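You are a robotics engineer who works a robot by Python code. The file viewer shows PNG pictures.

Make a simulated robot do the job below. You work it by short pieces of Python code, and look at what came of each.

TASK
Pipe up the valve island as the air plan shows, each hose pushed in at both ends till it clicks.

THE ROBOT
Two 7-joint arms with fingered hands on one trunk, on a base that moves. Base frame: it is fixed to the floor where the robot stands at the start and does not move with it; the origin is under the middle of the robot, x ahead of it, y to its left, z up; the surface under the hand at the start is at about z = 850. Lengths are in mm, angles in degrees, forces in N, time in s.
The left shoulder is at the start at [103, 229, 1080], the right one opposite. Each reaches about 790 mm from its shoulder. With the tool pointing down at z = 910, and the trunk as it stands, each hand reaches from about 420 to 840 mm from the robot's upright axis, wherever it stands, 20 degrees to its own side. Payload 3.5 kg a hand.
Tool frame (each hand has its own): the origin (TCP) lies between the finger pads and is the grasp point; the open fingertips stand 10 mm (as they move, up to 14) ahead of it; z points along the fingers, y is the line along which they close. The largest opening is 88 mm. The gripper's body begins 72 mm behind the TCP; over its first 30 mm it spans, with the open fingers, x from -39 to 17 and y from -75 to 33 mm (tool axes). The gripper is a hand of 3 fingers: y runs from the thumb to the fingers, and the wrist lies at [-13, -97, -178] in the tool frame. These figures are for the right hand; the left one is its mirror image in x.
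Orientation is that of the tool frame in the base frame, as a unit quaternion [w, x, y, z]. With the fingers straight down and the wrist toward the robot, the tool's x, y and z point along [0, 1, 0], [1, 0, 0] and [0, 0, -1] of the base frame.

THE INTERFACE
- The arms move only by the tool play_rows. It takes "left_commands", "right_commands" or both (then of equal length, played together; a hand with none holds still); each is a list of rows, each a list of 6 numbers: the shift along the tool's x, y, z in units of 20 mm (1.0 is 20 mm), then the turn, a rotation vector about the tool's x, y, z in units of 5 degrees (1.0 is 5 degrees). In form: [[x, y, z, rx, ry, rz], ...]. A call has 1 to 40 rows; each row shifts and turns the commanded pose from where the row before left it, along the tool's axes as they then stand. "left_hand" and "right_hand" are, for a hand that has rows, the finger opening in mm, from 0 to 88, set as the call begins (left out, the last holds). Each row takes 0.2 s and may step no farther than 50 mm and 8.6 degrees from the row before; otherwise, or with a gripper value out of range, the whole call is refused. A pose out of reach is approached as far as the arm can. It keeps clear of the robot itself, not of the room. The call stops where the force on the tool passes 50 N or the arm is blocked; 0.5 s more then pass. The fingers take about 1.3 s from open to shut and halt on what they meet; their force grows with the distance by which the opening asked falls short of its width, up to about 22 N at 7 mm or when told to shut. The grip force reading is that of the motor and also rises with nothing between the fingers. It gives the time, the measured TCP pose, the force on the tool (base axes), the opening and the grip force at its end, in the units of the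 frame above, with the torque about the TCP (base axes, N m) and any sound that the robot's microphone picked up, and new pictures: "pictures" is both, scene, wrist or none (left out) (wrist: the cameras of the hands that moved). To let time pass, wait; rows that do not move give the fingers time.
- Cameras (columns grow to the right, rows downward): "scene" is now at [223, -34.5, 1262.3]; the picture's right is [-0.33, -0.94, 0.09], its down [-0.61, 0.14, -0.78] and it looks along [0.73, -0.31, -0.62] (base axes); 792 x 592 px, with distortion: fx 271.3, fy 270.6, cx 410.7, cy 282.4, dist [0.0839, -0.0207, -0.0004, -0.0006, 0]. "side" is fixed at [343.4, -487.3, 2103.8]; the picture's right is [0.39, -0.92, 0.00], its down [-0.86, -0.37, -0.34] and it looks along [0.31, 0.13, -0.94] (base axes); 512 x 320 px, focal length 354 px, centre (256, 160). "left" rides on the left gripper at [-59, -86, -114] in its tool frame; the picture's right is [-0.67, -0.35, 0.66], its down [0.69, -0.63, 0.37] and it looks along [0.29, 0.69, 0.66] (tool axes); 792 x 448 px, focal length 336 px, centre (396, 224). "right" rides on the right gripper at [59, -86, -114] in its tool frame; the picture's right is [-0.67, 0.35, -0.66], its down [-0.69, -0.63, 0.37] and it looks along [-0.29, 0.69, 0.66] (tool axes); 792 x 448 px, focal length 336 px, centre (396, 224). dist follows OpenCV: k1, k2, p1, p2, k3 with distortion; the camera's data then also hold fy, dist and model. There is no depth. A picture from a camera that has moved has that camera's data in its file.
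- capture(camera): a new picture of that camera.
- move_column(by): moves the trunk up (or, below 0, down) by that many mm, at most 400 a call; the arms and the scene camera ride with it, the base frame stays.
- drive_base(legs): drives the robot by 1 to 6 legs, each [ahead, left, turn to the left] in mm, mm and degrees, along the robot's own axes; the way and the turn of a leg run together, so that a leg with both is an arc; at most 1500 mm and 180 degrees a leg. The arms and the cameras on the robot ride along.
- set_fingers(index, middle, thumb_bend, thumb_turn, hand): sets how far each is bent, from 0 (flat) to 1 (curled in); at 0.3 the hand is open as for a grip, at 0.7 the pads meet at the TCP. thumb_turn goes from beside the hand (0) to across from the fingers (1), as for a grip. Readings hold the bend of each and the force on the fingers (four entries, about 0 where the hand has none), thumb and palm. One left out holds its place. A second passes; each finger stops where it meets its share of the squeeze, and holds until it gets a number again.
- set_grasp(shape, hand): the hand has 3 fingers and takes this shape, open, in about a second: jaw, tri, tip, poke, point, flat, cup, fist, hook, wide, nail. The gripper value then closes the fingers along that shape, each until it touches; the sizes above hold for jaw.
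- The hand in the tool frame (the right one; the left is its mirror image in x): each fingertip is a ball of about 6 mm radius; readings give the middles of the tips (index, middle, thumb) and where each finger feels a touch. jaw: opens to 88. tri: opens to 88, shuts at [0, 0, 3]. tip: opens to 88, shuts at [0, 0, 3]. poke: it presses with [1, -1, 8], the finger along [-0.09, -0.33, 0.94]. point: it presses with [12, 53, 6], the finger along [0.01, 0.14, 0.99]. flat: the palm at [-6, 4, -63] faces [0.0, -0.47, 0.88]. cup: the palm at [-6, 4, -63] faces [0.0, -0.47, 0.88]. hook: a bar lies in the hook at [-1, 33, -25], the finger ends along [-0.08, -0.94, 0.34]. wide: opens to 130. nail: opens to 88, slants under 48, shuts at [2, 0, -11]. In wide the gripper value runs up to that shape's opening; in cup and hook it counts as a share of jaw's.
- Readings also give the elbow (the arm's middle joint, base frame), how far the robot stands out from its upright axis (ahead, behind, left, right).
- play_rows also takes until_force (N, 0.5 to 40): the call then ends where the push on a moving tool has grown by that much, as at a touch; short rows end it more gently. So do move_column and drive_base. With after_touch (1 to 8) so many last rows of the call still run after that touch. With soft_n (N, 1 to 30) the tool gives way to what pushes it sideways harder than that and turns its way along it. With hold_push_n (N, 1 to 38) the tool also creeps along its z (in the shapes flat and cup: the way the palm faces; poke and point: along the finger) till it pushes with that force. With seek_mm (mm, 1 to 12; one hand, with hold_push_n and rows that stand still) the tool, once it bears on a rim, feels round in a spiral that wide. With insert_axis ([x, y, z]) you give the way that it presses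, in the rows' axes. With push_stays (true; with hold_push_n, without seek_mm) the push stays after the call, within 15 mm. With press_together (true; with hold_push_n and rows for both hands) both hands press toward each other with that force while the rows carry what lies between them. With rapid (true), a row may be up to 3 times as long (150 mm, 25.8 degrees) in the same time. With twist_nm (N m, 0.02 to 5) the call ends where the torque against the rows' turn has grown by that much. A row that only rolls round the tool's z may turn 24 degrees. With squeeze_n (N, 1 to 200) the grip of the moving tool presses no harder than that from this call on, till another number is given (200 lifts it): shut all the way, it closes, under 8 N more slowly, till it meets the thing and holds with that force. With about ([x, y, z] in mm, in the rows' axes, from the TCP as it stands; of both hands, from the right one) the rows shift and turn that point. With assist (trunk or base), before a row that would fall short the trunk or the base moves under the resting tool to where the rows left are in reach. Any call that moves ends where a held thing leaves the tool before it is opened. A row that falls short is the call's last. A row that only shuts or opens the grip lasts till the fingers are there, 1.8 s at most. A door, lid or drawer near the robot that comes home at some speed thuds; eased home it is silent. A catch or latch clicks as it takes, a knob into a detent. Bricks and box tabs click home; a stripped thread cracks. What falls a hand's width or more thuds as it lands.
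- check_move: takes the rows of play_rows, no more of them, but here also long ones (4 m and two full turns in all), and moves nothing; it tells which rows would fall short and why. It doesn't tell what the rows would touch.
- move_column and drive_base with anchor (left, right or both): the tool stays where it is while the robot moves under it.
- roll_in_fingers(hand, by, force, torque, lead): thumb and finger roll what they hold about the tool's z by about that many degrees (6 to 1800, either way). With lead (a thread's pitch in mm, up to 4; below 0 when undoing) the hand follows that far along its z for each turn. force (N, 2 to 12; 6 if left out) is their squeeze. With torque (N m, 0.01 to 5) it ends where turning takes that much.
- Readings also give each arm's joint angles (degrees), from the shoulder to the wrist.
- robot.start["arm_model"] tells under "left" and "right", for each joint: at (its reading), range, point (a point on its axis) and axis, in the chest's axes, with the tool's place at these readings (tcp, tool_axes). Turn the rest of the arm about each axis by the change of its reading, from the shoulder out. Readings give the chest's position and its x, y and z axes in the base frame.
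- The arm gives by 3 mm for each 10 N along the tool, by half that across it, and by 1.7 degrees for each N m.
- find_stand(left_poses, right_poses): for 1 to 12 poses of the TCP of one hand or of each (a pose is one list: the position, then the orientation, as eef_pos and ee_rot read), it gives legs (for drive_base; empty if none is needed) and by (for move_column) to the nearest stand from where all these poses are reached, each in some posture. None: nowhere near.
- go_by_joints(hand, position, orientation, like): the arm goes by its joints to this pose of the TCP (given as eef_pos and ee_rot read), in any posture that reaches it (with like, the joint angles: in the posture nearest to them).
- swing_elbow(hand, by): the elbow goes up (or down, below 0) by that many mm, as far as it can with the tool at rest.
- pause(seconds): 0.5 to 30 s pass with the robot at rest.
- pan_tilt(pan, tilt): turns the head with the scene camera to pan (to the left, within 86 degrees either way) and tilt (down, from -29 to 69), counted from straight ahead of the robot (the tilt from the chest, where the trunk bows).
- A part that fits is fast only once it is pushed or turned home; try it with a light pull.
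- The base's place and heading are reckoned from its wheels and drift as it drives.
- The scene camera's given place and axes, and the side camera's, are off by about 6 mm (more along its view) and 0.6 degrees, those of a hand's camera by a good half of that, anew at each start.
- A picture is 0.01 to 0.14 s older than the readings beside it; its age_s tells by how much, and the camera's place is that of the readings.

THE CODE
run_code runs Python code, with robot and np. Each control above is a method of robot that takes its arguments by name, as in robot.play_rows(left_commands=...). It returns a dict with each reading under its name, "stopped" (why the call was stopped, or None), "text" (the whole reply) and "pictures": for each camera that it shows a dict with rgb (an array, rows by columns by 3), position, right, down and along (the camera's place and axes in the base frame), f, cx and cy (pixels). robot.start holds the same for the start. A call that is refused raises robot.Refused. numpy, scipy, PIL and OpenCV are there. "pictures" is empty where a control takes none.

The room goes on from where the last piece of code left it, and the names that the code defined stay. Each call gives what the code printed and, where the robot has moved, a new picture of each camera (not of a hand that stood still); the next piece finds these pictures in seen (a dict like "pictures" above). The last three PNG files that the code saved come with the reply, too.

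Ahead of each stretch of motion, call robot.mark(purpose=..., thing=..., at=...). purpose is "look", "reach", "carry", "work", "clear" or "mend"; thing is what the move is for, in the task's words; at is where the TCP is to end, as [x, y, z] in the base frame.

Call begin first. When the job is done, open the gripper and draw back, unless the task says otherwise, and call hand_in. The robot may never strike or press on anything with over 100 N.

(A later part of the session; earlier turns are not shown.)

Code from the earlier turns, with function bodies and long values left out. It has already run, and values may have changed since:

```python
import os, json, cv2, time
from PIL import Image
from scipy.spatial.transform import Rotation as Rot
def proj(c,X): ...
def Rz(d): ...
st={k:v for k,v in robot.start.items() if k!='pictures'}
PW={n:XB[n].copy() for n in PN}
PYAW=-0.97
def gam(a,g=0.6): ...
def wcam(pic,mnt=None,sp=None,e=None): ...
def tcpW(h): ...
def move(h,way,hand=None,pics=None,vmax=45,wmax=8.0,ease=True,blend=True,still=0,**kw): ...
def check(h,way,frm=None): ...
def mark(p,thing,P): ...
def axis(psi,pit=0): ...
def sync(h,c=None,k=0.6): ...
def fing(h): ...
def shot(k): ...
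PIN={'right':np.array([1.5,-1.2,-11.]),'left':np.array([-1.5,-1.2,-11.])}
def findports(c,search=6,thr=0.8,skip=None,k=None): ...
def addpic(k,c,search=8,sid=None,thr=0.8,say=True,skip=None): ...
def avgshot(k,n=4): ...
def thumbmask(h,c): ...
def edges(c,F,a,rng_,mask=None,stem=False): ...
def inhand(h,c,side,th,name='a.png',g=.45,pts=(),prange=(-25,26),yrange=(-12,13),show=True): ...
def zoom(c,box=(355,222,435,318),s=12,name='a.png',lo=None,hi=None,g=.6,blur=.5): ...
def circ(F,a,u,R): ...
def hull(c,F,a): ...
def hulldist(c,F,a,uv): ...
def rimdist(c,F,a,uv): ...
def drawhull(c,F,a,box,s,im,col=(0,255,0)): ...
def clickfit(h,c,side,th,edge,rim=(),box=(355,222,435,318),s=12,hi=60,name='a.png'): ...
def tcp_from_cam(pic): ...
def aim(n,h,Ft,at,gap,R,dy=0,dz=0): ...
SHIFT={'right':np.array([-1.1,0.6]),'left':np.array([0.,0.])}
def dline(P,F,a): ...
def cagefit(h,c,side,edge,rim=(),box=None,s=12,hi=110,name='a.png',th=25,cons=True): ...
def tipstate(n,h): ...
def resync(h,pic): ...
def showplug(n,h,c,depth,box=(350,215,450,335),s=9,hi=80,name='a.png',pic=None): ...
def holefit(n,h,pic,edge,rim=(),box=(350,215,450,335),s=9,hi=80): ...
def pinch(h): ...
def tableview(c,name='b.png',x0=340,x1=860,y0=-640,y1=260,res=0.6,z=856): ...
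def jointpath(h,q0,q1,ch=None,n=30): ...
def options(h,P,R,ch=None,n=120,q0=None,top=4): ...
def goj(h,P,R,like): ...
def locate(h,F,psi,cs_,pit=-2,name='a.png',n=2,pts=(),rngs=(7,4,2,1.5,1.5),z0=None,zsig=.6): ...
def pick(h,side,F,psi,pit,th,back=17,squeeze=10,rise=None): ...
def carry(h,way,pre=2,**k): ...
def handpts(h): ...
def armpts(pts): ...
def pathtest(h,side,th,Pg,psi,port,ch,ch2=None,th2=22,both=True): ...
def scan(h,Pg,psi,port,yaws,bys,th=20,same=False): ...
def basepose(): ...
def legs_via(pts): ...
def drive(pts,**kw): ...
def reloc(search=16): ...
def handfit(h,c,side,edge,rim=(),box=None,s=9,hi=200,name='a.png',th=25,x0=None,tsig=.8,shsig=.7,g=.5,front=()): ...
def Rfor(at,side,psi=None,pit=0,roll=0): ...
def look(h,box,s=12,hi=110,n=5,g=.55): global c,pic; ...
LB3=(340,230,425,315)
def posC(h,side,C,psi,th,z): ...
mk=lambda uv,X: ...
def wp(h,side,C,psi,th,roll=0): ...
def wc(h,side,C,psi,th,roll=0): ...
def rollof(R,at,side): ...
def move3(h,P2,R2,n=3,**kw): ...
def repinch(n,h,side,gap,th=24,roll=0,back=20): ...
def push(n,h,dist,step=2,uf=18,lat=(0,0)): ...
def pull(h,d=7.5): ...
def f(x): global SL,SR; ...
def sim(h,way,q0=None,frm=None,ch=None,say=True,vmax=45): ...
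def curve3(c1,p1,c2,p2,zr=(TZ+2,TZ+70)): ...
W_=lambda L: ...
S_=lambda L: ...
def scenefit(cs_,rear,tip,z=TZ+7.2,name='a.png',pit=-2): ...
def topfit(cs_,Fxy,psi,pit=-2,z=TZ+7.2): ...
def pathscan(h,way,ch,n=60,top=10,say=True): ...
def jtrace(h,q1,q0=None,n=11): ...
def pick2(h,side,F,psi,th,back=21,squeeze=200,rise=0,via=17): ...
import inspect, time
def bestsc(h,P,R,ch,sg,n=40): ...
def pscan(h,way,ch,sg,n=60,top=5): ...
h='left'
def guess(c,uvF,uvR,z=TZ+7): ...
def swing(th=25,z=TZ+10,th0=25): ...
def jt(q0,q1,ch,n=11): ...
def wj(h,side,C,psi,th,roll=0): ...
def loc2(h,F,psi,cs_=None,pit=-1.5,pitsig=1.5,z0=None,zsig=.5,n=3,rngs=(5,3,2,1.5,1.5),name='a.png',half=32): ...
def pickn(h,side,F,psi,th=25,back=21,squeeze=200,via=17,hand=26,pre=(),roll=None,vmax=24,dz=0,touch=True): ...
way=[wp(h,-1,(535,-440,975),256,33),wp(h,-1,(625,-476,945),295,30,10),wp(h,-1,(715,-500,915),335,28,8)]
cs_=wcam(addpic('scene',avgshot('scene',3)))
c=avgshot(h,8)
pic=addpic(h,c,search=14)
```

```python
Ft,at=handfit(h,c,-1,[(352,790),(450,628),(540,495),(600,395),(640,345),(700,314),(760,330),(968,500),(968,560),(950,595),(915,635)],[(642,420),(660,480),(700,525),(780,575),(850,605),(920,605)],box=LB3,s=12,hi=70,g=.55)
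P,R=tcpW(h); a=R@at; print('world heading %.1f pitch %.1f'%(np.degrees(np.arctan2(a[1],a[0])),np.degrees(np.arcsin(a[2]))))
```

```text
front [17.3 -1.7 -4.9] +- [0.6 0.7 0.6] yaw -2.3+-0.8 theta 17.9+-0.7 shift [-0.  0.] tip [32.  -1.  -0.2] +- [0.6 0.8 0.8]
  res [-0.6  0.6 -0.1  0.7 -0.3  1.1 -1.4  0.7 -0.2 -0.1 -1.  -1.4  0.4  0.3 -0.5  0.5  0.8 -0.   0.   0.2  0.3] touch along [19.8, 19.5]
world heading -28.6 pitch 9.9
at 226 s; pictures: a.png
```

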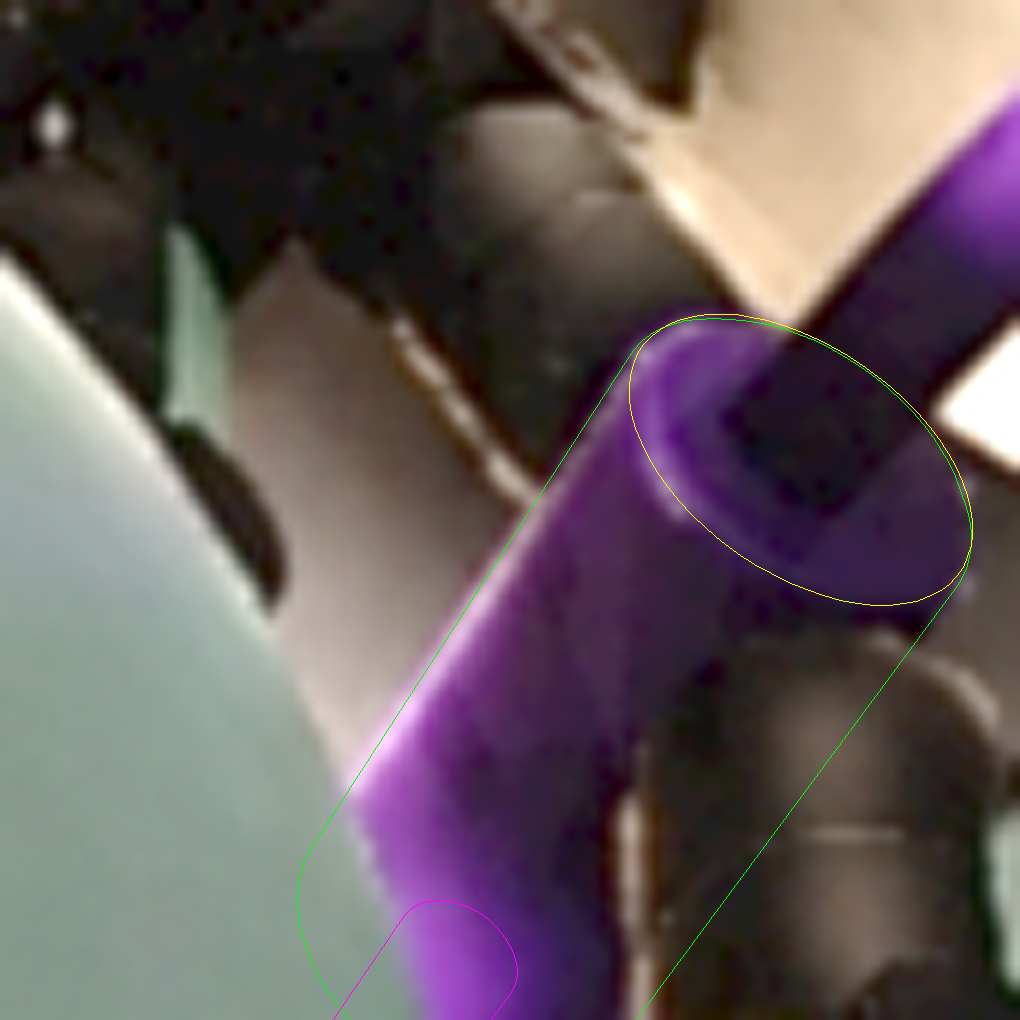

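```python
n='RIGHT'
R1=Rfor(at,-1,PYAW+2,2,3); P1,_=aim(n,h,Ft,at,10,R1)
Rm=Rfor(at,-1,-12,5,6); Pm,_=aim(n,h,Ft,at,42,Rm,dy=-1,dz=3)
sim(h,[(Pm,Rm),(P1,R1),aim(n,h,Ft,at,-15.5,R1)]); print(check(h,[(Pm,Rm),(P1,R1),aim(n,h,Ft,at,-15.5,R1)]))
```

```text
0 q [  62   32  -46   60 -114   72   76] minscore 40 lim 40 arm 76 hand 16 body 245
1 q [ 71  31 -62  49 -97  59  88] minscore 29 lim 29 arm 64 hand 13 body 246
2 q [ 77  23 -68  29 -84  61  74] minscore 9 lim 9 arm 54 hand 14 body 229
('every row is in reach', 5)
at 226 s; pictures: scene, side
```

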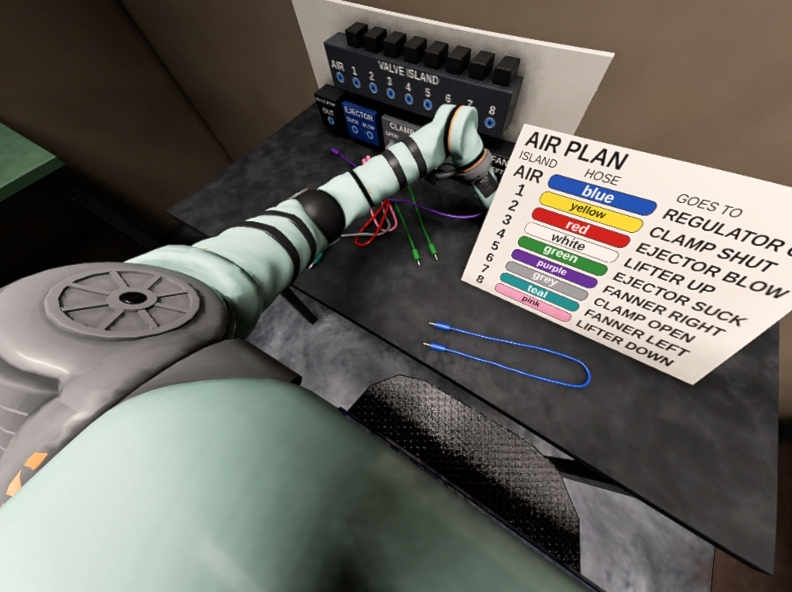

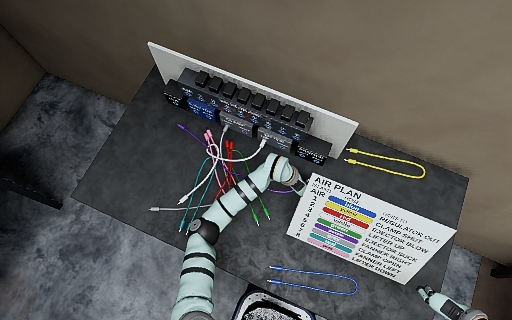

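```python
r=move(h,[(Pm,Rm),(P1,R1)],vmax=20,wmax=6); fing(h)
look(h,LB3,12,hi=90,n=8); tipstate(n,h)
```

```text
left t=227.9 P=[ 781.  -521.6  892.5] F=[ 0.4 -0.2 -0.1] M=[ 0.    0.   -0.04] w=7.5 g=21.9 q=[  61   21  -27   51 -135   77   81] el=[ 450. -347. 1063.] err=[-0.7 -2.5  0.8] 0.3deg
   left_touch : [[-1.6, 5.2, -9.8], None, [-1.9, -7.2, -12.0]]
   left joints allow a turn about the tool's z of : [20.0, -40.0]
  tips [[-3.2, 7.7, -10.6], [6.1, -2.2, -50.3], [-2.3, -11.5, -11.3]] ff [20.3, 0.0, 0.0, 0.1, 20.7, 0.1] touch [[-1.6, 5.2, -9.8], None, [-1.9, -7.2, -12.0]]
left no ports
  tip rel port [-10.7  -2.4   0.9]
at 229 s; pictures: scene, left, side, a.png
```

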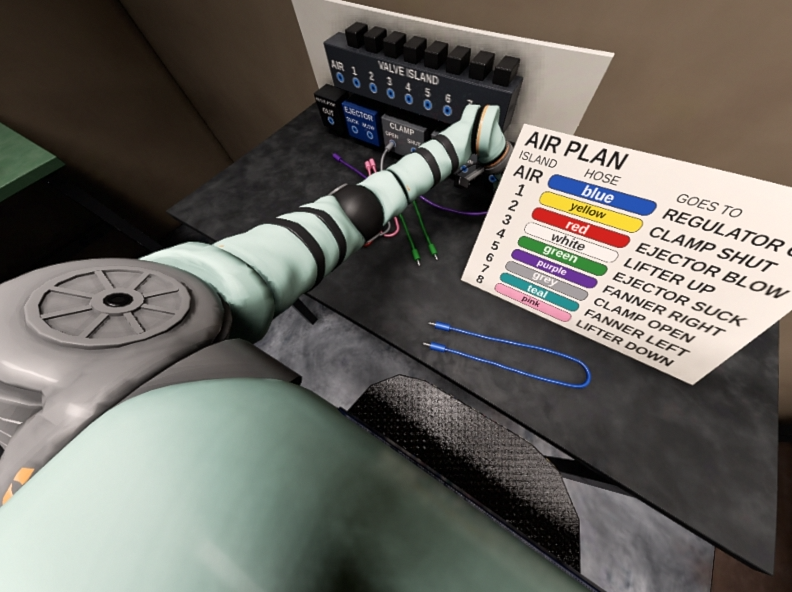

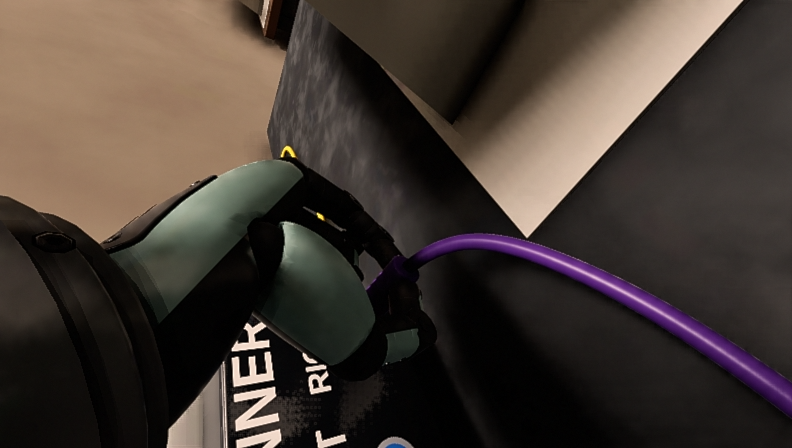

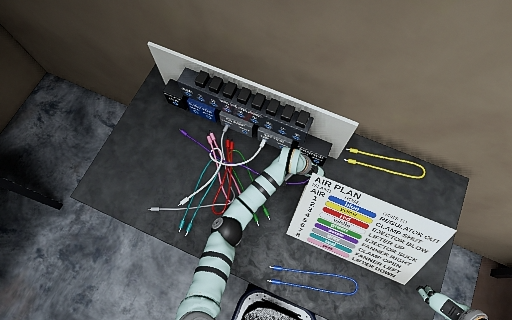

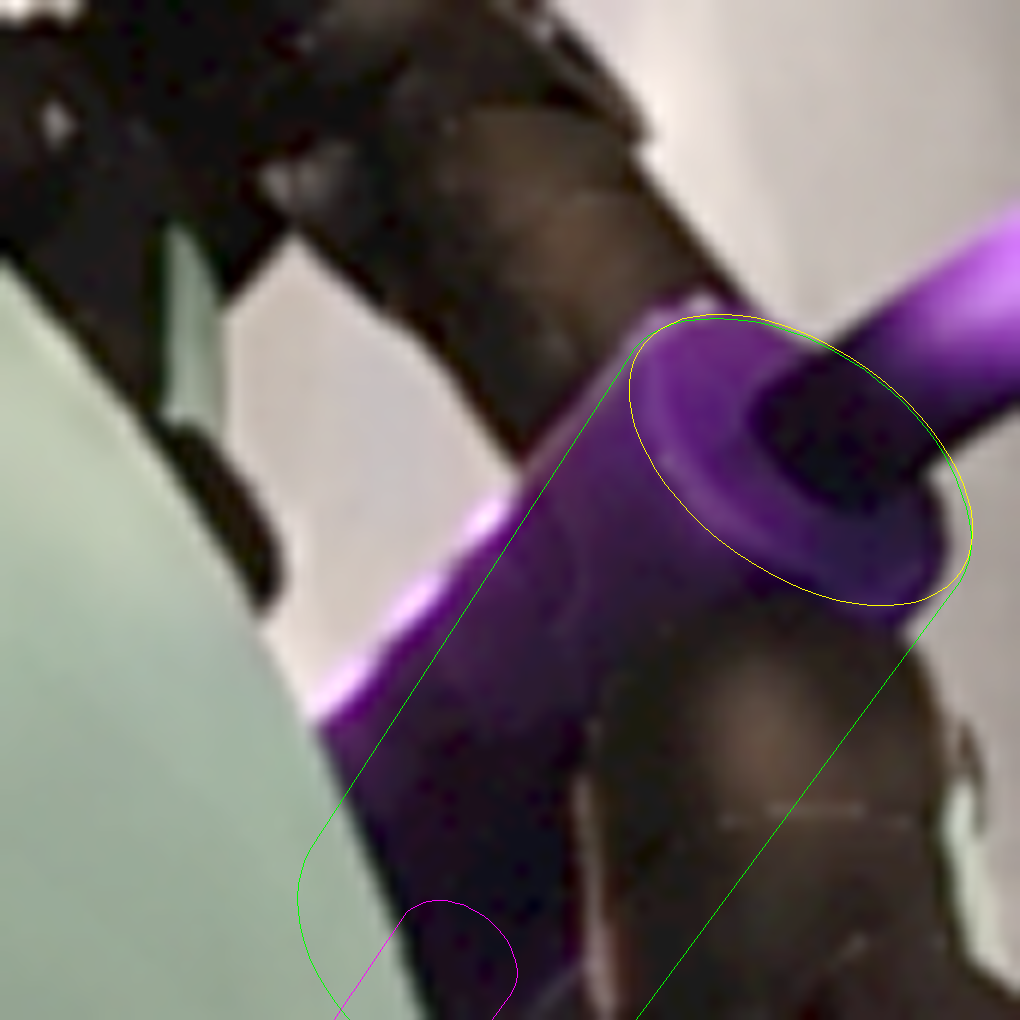

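```python
Ft,at=handfit(h,c,-1,[(305,705),(410,592),(520,472),(610,365),(650,318),(700,297),(750,310),(945,520),(945,570),(925,610),(900,635)],[(642,385),(660,460),(720,535),(800,585),(870,605)],box=LB3,s=12,hi=90,g=.55)
def wdir():
    P,R=tcpW(h); a=R@at; print('world heading %.1f pitch %.1f'%(np.degrees(np.arctan2(a[1],a[0])),np.degrees(np.arcsin(a[2]))))
wdir(); tipstate(n,h)
# where the model puts the ports in the hand picture
cw=wcam(pic); im=gam(c['rgb'],.6).copy(); im=cv2.resize(im,None,fx=2,fy=2,interpolation=cv2.INTER_CUBIC)
for k in ('RIGHT','LEFT'):
    for rr in (3,7.5,10):
        cv2.polylines(im,[(proj(cw,circ(PW[k],axis(PYAW),0,rr))*2+.5).astype(np.int32)],True,(255,0,0),1)
Image.fromarray(im[500:,500:1100]).resize((1200,792)).save('b.png')
```

```text
front [18.3  1.4 -6.9] +- [0.6 0.7 0.7] yaw -6.7+-0.9 theta 12.1+-0.9 shift [-0.  0.] tip [33.4  3.2 -3.7] +- [0.6 0.8 0.9]
  res [ 0.4 -0.4 -0.9 -0.1  0.3  1.2 -0.2 -0.7 -0.5  0.6  0.5 -0.6  0.6  0.5 -0.5 -0.6 -0.   0.  -0.4 -0.3] touch along [19.5, 21.7]
world heading -3.4 pitch 7.7
  tip rel port [-10.3  -6.7   4.5]
at 229 s; pictures: a.png, b.png
```

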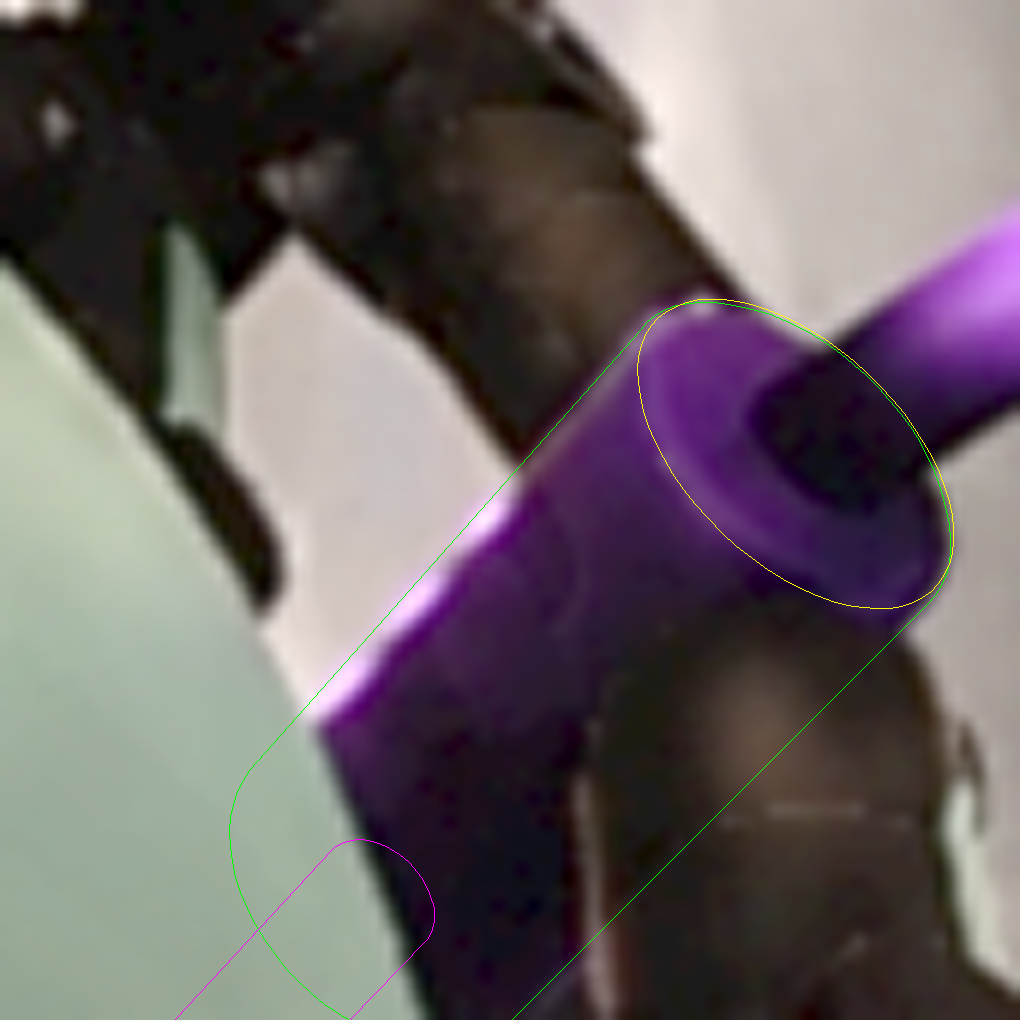

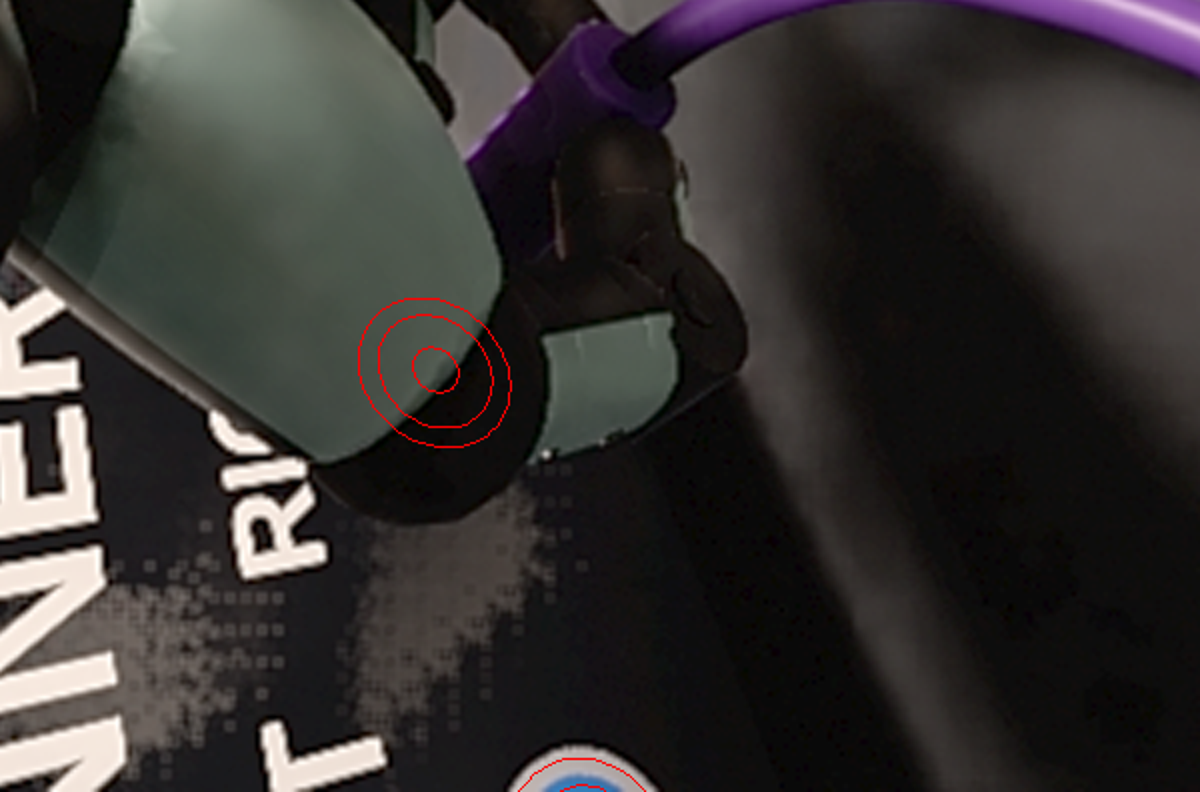

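```python
P,R=tcpW(h); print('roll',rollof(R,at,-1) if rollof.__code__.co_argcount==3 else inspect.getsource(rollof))
R2=Rfor(at,-1,PYAW-1,5.5,3); P2,_=aim(n,h,Ft,at,5,R2,dy=-.4,dz=-.4)
print(np.degrees(Rot.from_matrix(R.T@R2).as_rotvec()).round(1),(P2-P).round(1), check(h,[(P2,R2),aim(n,h,Ft,at,-21,R2)]))
sim(h,[(P2,R2),aim(n,h,Ft,at,-16,R2)])
sync(h,c,1.0)
r=move3(h,P2,R2); fing(h)
look(h,LB3,12,hi=90,n=8); tipstate(n,h); wdir()
```

```text
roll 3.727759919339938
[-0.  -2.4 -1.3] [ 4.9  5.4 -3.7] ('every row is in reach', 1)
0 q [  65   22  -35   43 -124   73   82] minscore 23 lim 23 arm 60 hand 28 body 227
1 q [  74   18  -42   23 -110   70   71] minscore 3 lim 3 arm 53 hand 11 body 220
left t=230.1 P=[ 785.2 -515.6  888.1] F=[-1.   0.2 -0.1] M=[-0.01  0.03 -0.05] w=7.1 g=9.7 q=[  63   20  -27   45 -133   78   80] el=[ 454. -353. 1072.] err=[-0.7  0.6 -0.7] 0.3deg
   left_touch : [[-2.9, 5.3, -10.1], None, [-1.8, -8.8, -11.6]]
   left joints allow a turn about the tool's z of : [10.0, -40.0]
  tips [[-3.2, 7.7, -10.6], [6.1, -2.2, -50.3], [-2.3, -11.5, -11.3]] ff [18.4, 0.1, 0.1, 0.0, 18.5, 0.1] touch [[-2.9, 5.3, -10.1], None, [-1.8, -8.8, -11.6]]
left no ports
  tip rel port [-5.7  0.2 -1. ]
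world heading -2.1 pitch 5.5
at 231 s; pictures: scene, left, side, a.png
```

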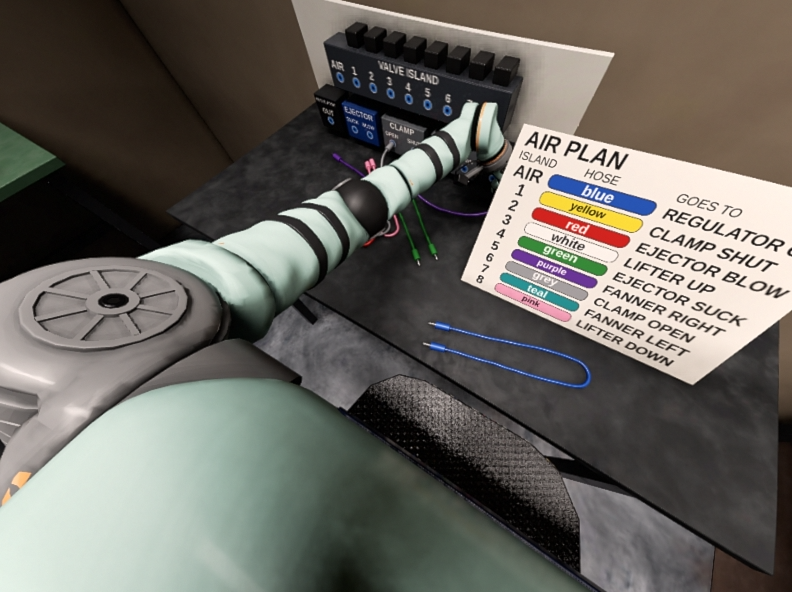

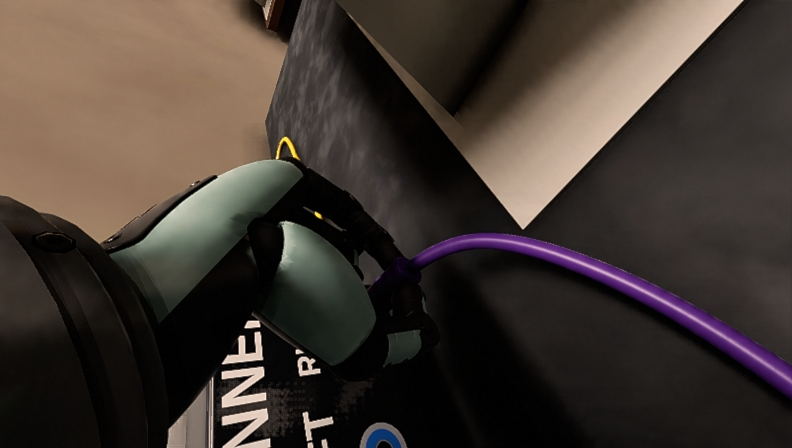

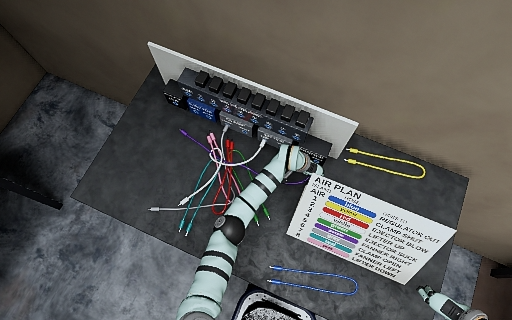

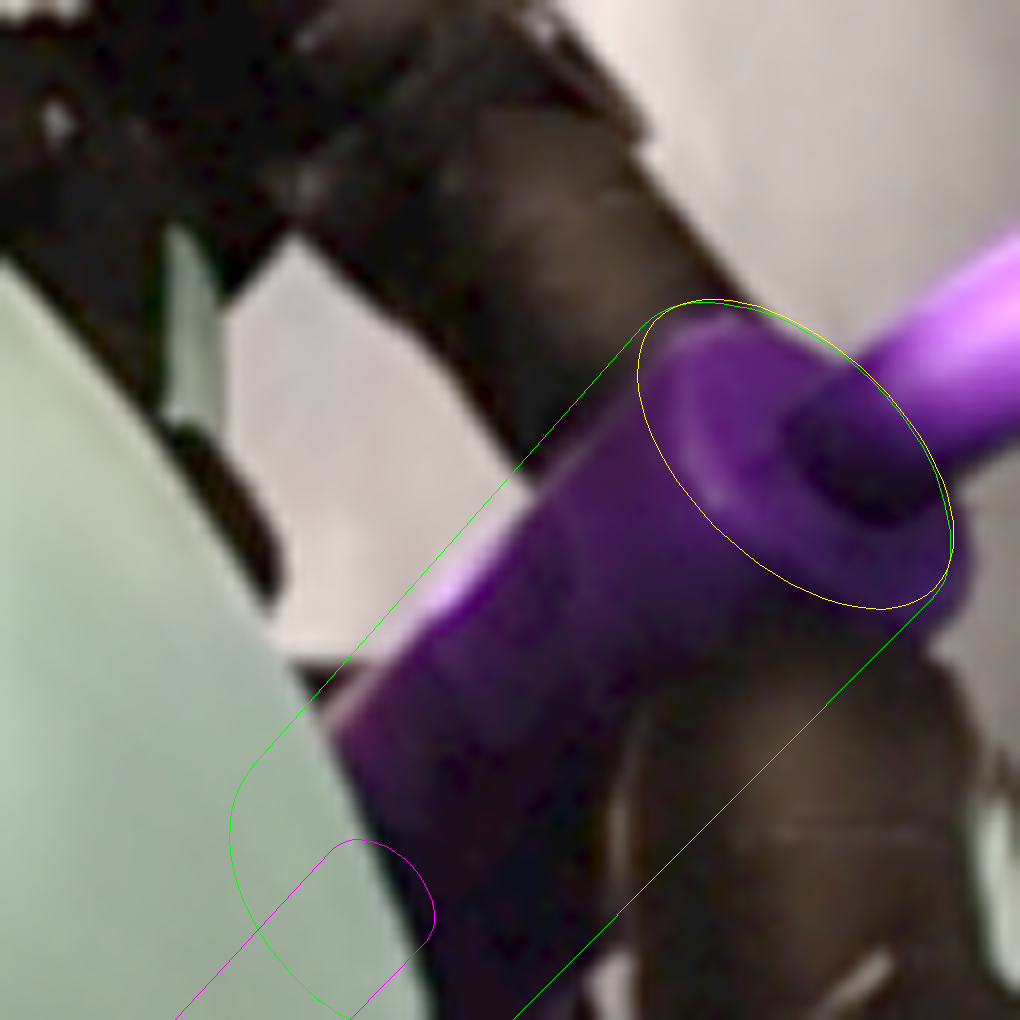

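```python
Ft0,at0=Ft.copy(),at.copy()
Ft,at=handfit(h,c,-1,[(325,720),(430,600),(535,485),(625,385),(680,330),(725,315),(770,328),(972,550),(965,595),(945,625),(915,650)],[(675,400),(690,470),(745,545),(820,598),(885,618)],box=LB3,s=12,hi=90,g=.55)
wdir(); tipstate(n,h)
def portview(h,pic,keys,name='b.png',half=40,s=10):
    cw=wcam(pic); ims=[]
    for k in keys:
        u=proj(cw,PW[k])[0]; x0,y0=int(u[0]-half),int(min(u[1]-half,448-2*half)); box=(x0,y0,x0+2*half,y0+2*half); im=zoom(pic['c'],box,s,None,hi=np.percentile(pic['c']['rgb'][y0:y0+2*half,x0:x0+2*half],99),g=.8)
        for rr in (3,8,11): cv2.polylines(im,[((proj(cw,circ(PW[k],axis(PYAW),0,rr))-box[:2]+.5)*s).astype(np.int32)],True,(255,0,0),1)
        ims.append(im)
    Image.fromarray(np.hstack(ims)).save(name)
portview(h,pic,['LEFT']); print(findports(wcam(pic),5,.5,None,h))
```

```text
front [18.4  0.5 -6.7] +- [0.6 0.7 0.7] yaw -5.9+-0.8 theta 10.7+-0.9 shift [0.  0.1] tip [33.5  2.1 -3.9] +- [0.6 0.9 0.9]
  res [-0.4  0.2  0.1  0.3 -0.2  0.6 -0.8  0.2 -0.3  0.1 -0.5 -1.5  0.2  0.7  0.3 -0.4  0.   0.1  0.6  1. ] touch along [20.9, 21.5]
world heading -1.4 pitch 7.0
  tip rel port [-5.8  1.3 -0.8]
{}
at 231 s; pictures: a.png, b.png
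```

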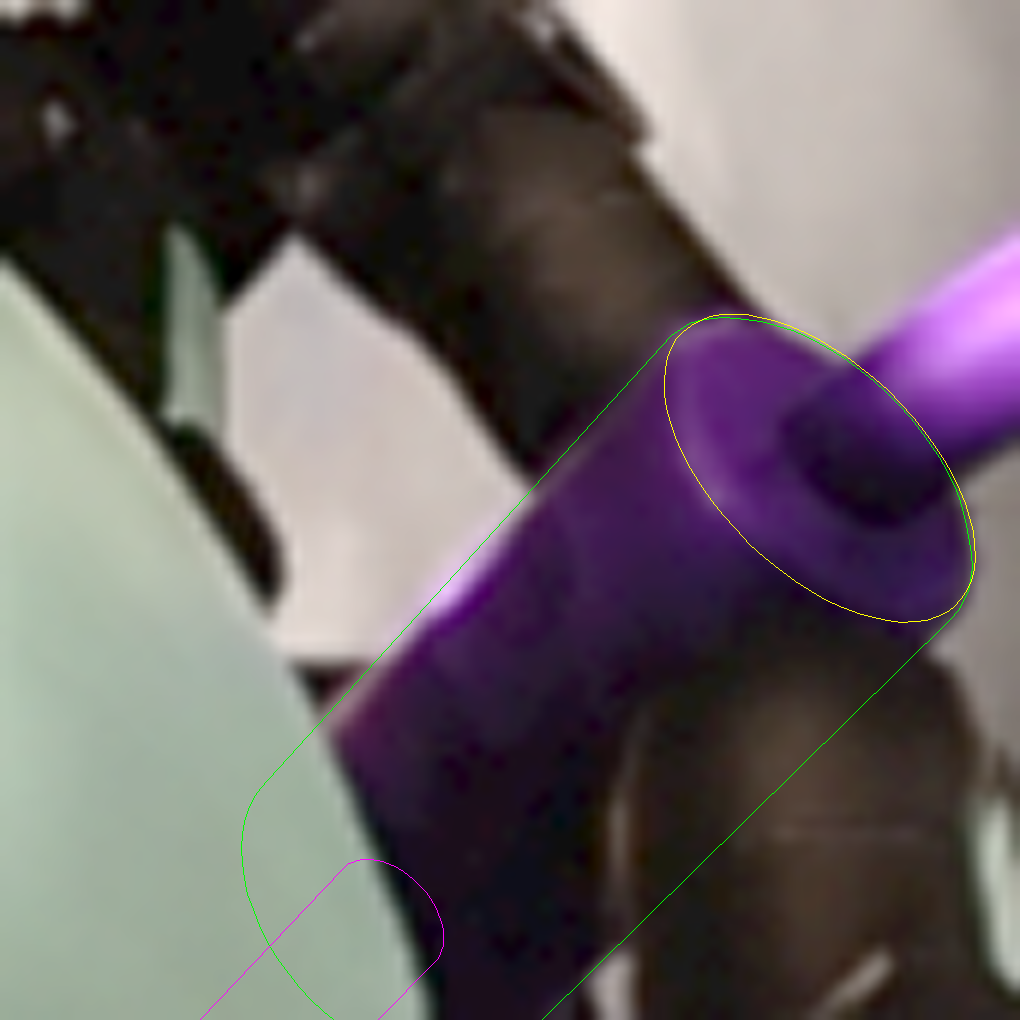

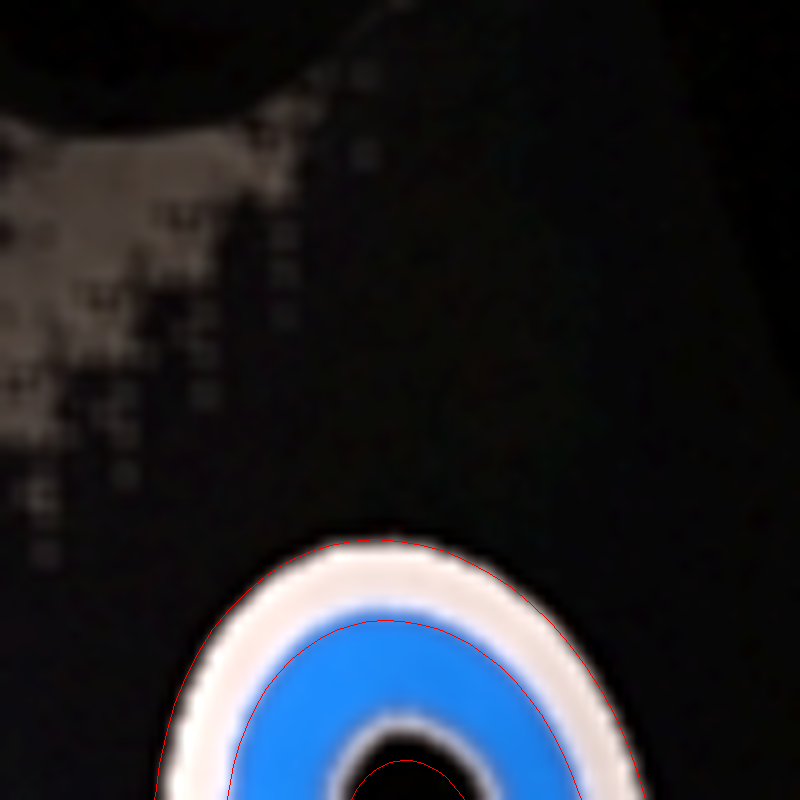

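```python
mark('work','purple hose',aim(n,h,Ft,at,-15.5,R2)[0])
sync(h,c,1.0)
r=push(n,h,11,step=2,uf=7,lat=(-1.2,.6)); tipstate(n,h)
look(h,LB3,12,hi=90,n=5)
```

```text
left t=232.7 P=[ 793.3 -518.7  889.9] F=[-1.9  0.4  0.1] M=[ 0.02 -0.07 -0.08] w=7.6 g=16.7 q=[  65   19  -27   40 -132   77   78] el=[ 464. -365. 1081.] err=[-3.2 -1.5  0.9] 0.1deg
  STOPPED: stopped in row 6 (left hand): the force on the tool changed by as much as was asked; the commanded pose now lies on the row's line, as far along as the tool got
   left_touch : [[-2.0, 5.4, -9.0], None, [-2.9, -7.9, -12.5]]
   left joints allow a turn about the tool's z of : [10.0, -50.0]
   stopped in row 6 (left hand) : the force on the tool changed by as much as was asked; the commanded pose now lies on the row's line, as far along as the tool got
  tips [[-4.3, 8.6, -10.9], [6.1, -2.2, -50.3], [-2.3, -11.5, -11.3]] ff [17.2, 0.0, 0.0, 0.1, 16.6, 0.1] touch [[-2.0, 5.4, -9.0], None, [-2.9, -7.9, -12.5]]
  tip rel port [ 2.4 -1.7  1. ]
left no ports
at 234 s; pictures: scene, left, side, a.png
```

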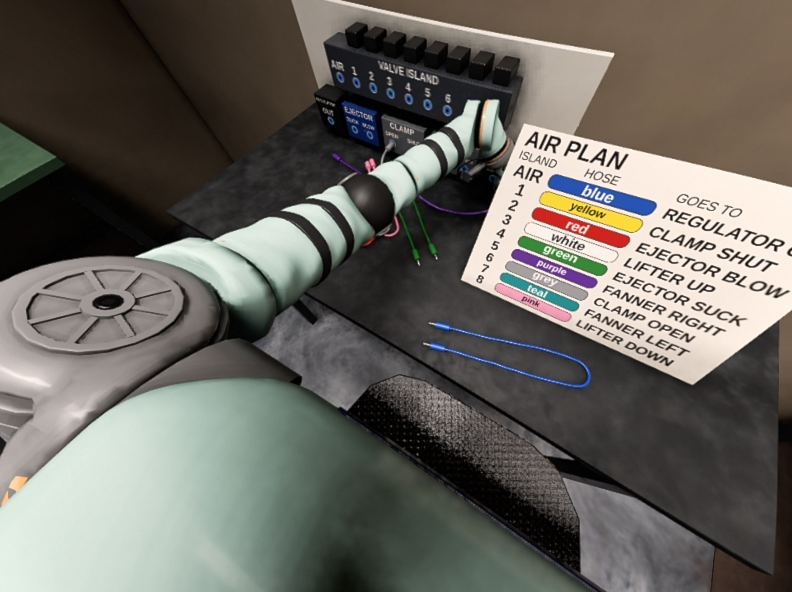

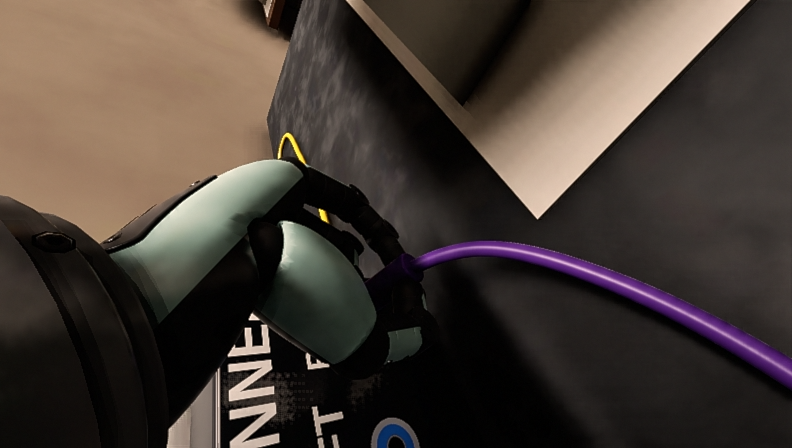

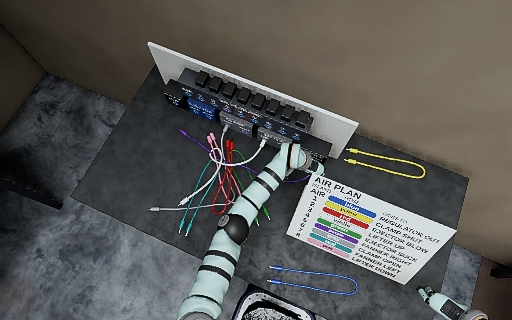

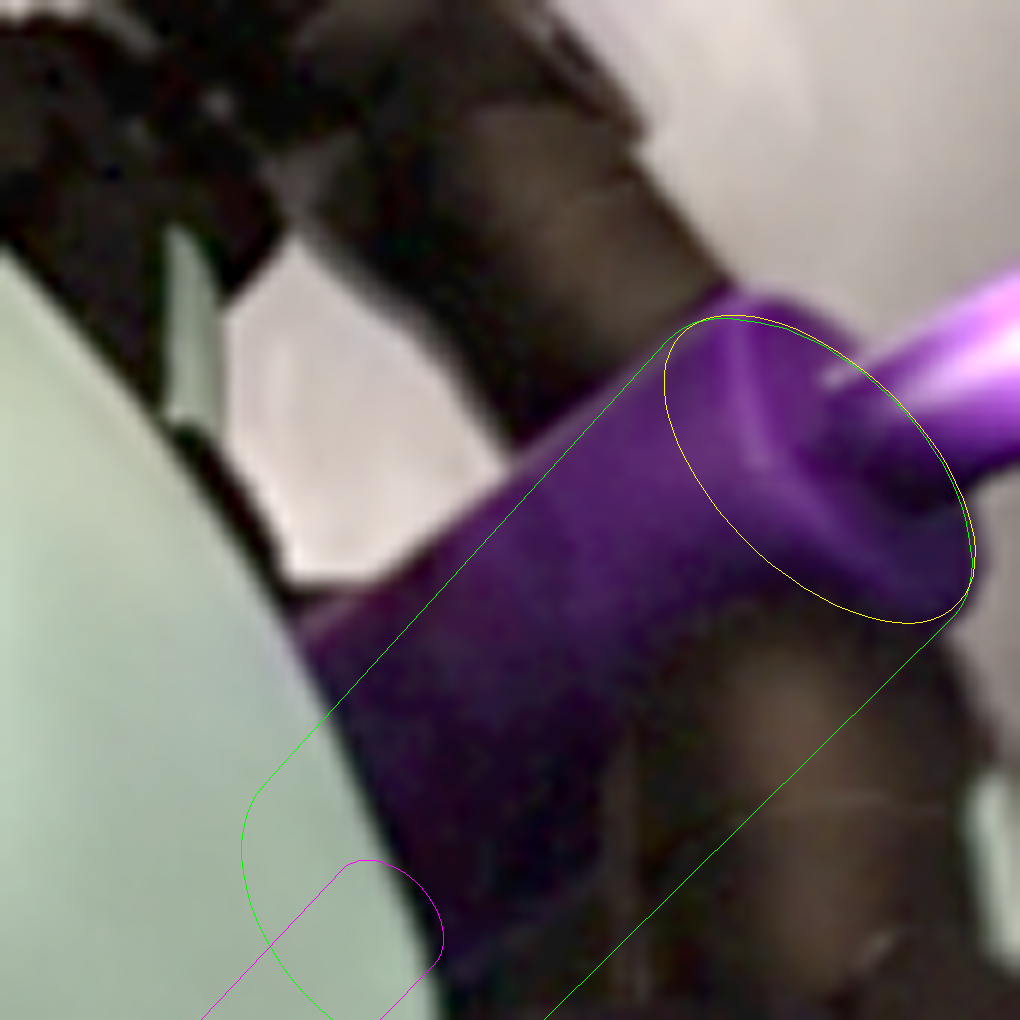

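```python
Ft,at=handfit(h,c,-1,[(295,628),(390,560),(510,462),(620,372),(720,296),(770,290),(820,312),(860,345),(985,560),(978,595),(955,620)],[(733,340),(755,440),(810,525),(890,590)],box=LB3,s=12,hi=90,g=.55)
wdir(); tipstate(n,h); portview(h,pic,['LEFT'])
```

```text
front [ 17.5   1.4 -11.8] +- [0.6 0.6 0.6] yaw -8.2+-0.7 theta -0.6+-0.8 shift [ 0. -0.] tip [ 32.8   3.3 -12. ] +- [0.6 0.7 0.7]
  res [ 0.3 -0.7  0.2  1.   0.8  0.2 -0.4 -0.8  1.   0.4 -0.2 -1.5  0.4  0.8 -0.1  0.  -0.1  0.6  0.2] touch along [18.8, 21.4]
world heading -3.8 pitch 18.2
  tip rel port [-0.6 -3.5  8.5]
at 234 s; pictures: a.png, b.png
```

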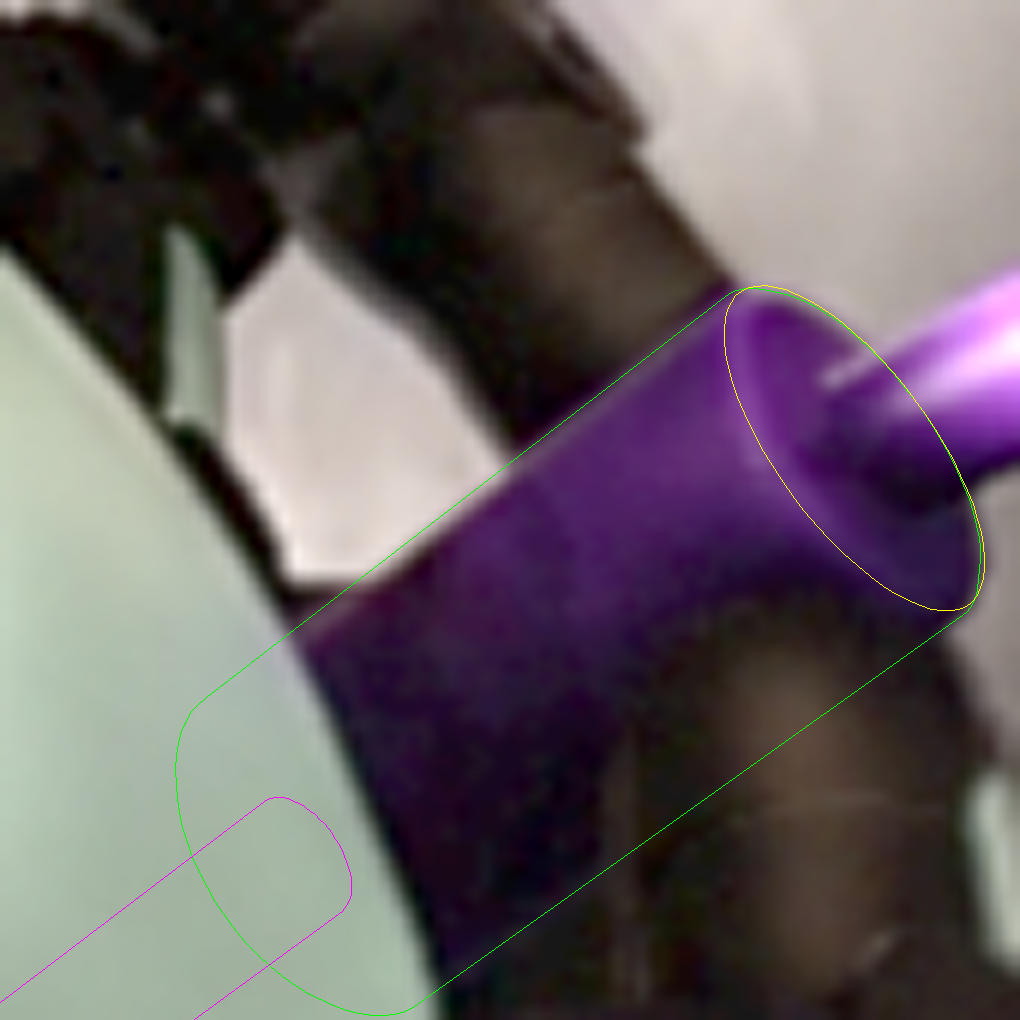

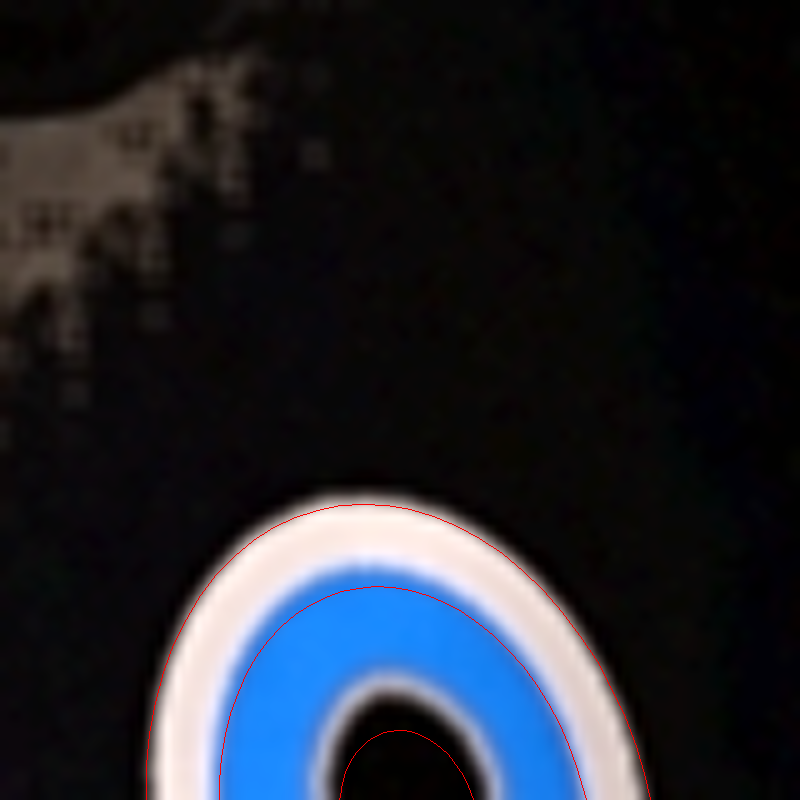

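```python
print({k:v for k,v in st.items() if k.startswith('left') and k not in('left_eef_pos','left_ee_rot')})
P,R=sync(h,c,1.0)
R3=Rot.from_euler('y',-5,degrees=True).as_matrix()@R; Cp=P+R@PIN[h]+Rz(PYAW)@[-8,2,0]; P3=Cp-R3@PIN[h]
mark('mend','purple hose',P3)
r=move3(h,P3,R3); fing(h)
look(h,LB3,12,hi=90,n=5); tipstate(n,h); wdir()
```

```text
{'left_ft_force': [-1.9, 0.4, 0.1], 'left_moment': [0.02, -0.07, -0.08], 'left_gripper_width': 7.6, 'left_grip_force': 16.7, 'left_shape': 'nail', 'left_bend': [0.74, 1.0, 0.5, 1.0], 'left_finger forces': [17.2, 0.0, 0.0, 0.1, 16.6, 0.1], 'left_fingertips': [[-4.3, 8.6, -10.9], [6.1, -2.2, -50.3], [-2.3, -11.5, -11.3]], 'left_touch': [[-2.0, 5.4, -9.0], None, [-2.9, -7.9, -12.5]], 'left_joint angles': [65.1, 19.3, -26.7, 40.4, -132.3, 77.2, 77.7], 'left_elbow': [463.5, -366.7, 1081.3], "left joints allow a turn about the tool's z of": [10.0, -50.0]}
left t=234.8 P=[ 785.1 -514.   890. ] F=[0.2 0.8 0.6] M=[ 0.01 -0.01 -0.04] w=7.9 g=9.5 q=[  59   22  -27   53 -135   75   82] el=[ 444. -341. 1056.] err=[-1.1  1.9 -0.4] 0.4deg
   left_touch : [[-2.0, 5.2, -10.9], None, [-2.9, -9.4, -10.7]]
   left joints allow a turn about the tool's z of : [20.0, -40.0]
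  tips [[-3.6, 8.0, -10.8], [6.1, -2.2, -50.3], [-2.9, -12.9, -10.9]] ff [9.3, 0.1, 0.0, 0.0, 9.8, 0.1] touch [[-2.0, 5.2, -10.9], None, [-2.9, -9.4, -10.7]]
left 1 ports; offset [ 0.   0.5 -0.7] spread [0. 0. 0.] ncc 0.91 {'LEFT': ([0.5, -0.7], 0.91, 0.51)}
rms 0.19 panel [ 827.05   -1.04 1027.82  902.8 ] +- [0. 0. 0. 0.] pitch -49.97 stand [-1.58  3.84 -0.44] +- [0.71 0.71 0.07]
  tip rel port [-10.4   0.6  10.8]
world heading -4.3 pitch 23.0
at 236 s; pictures: scene, left, side, a.png
```

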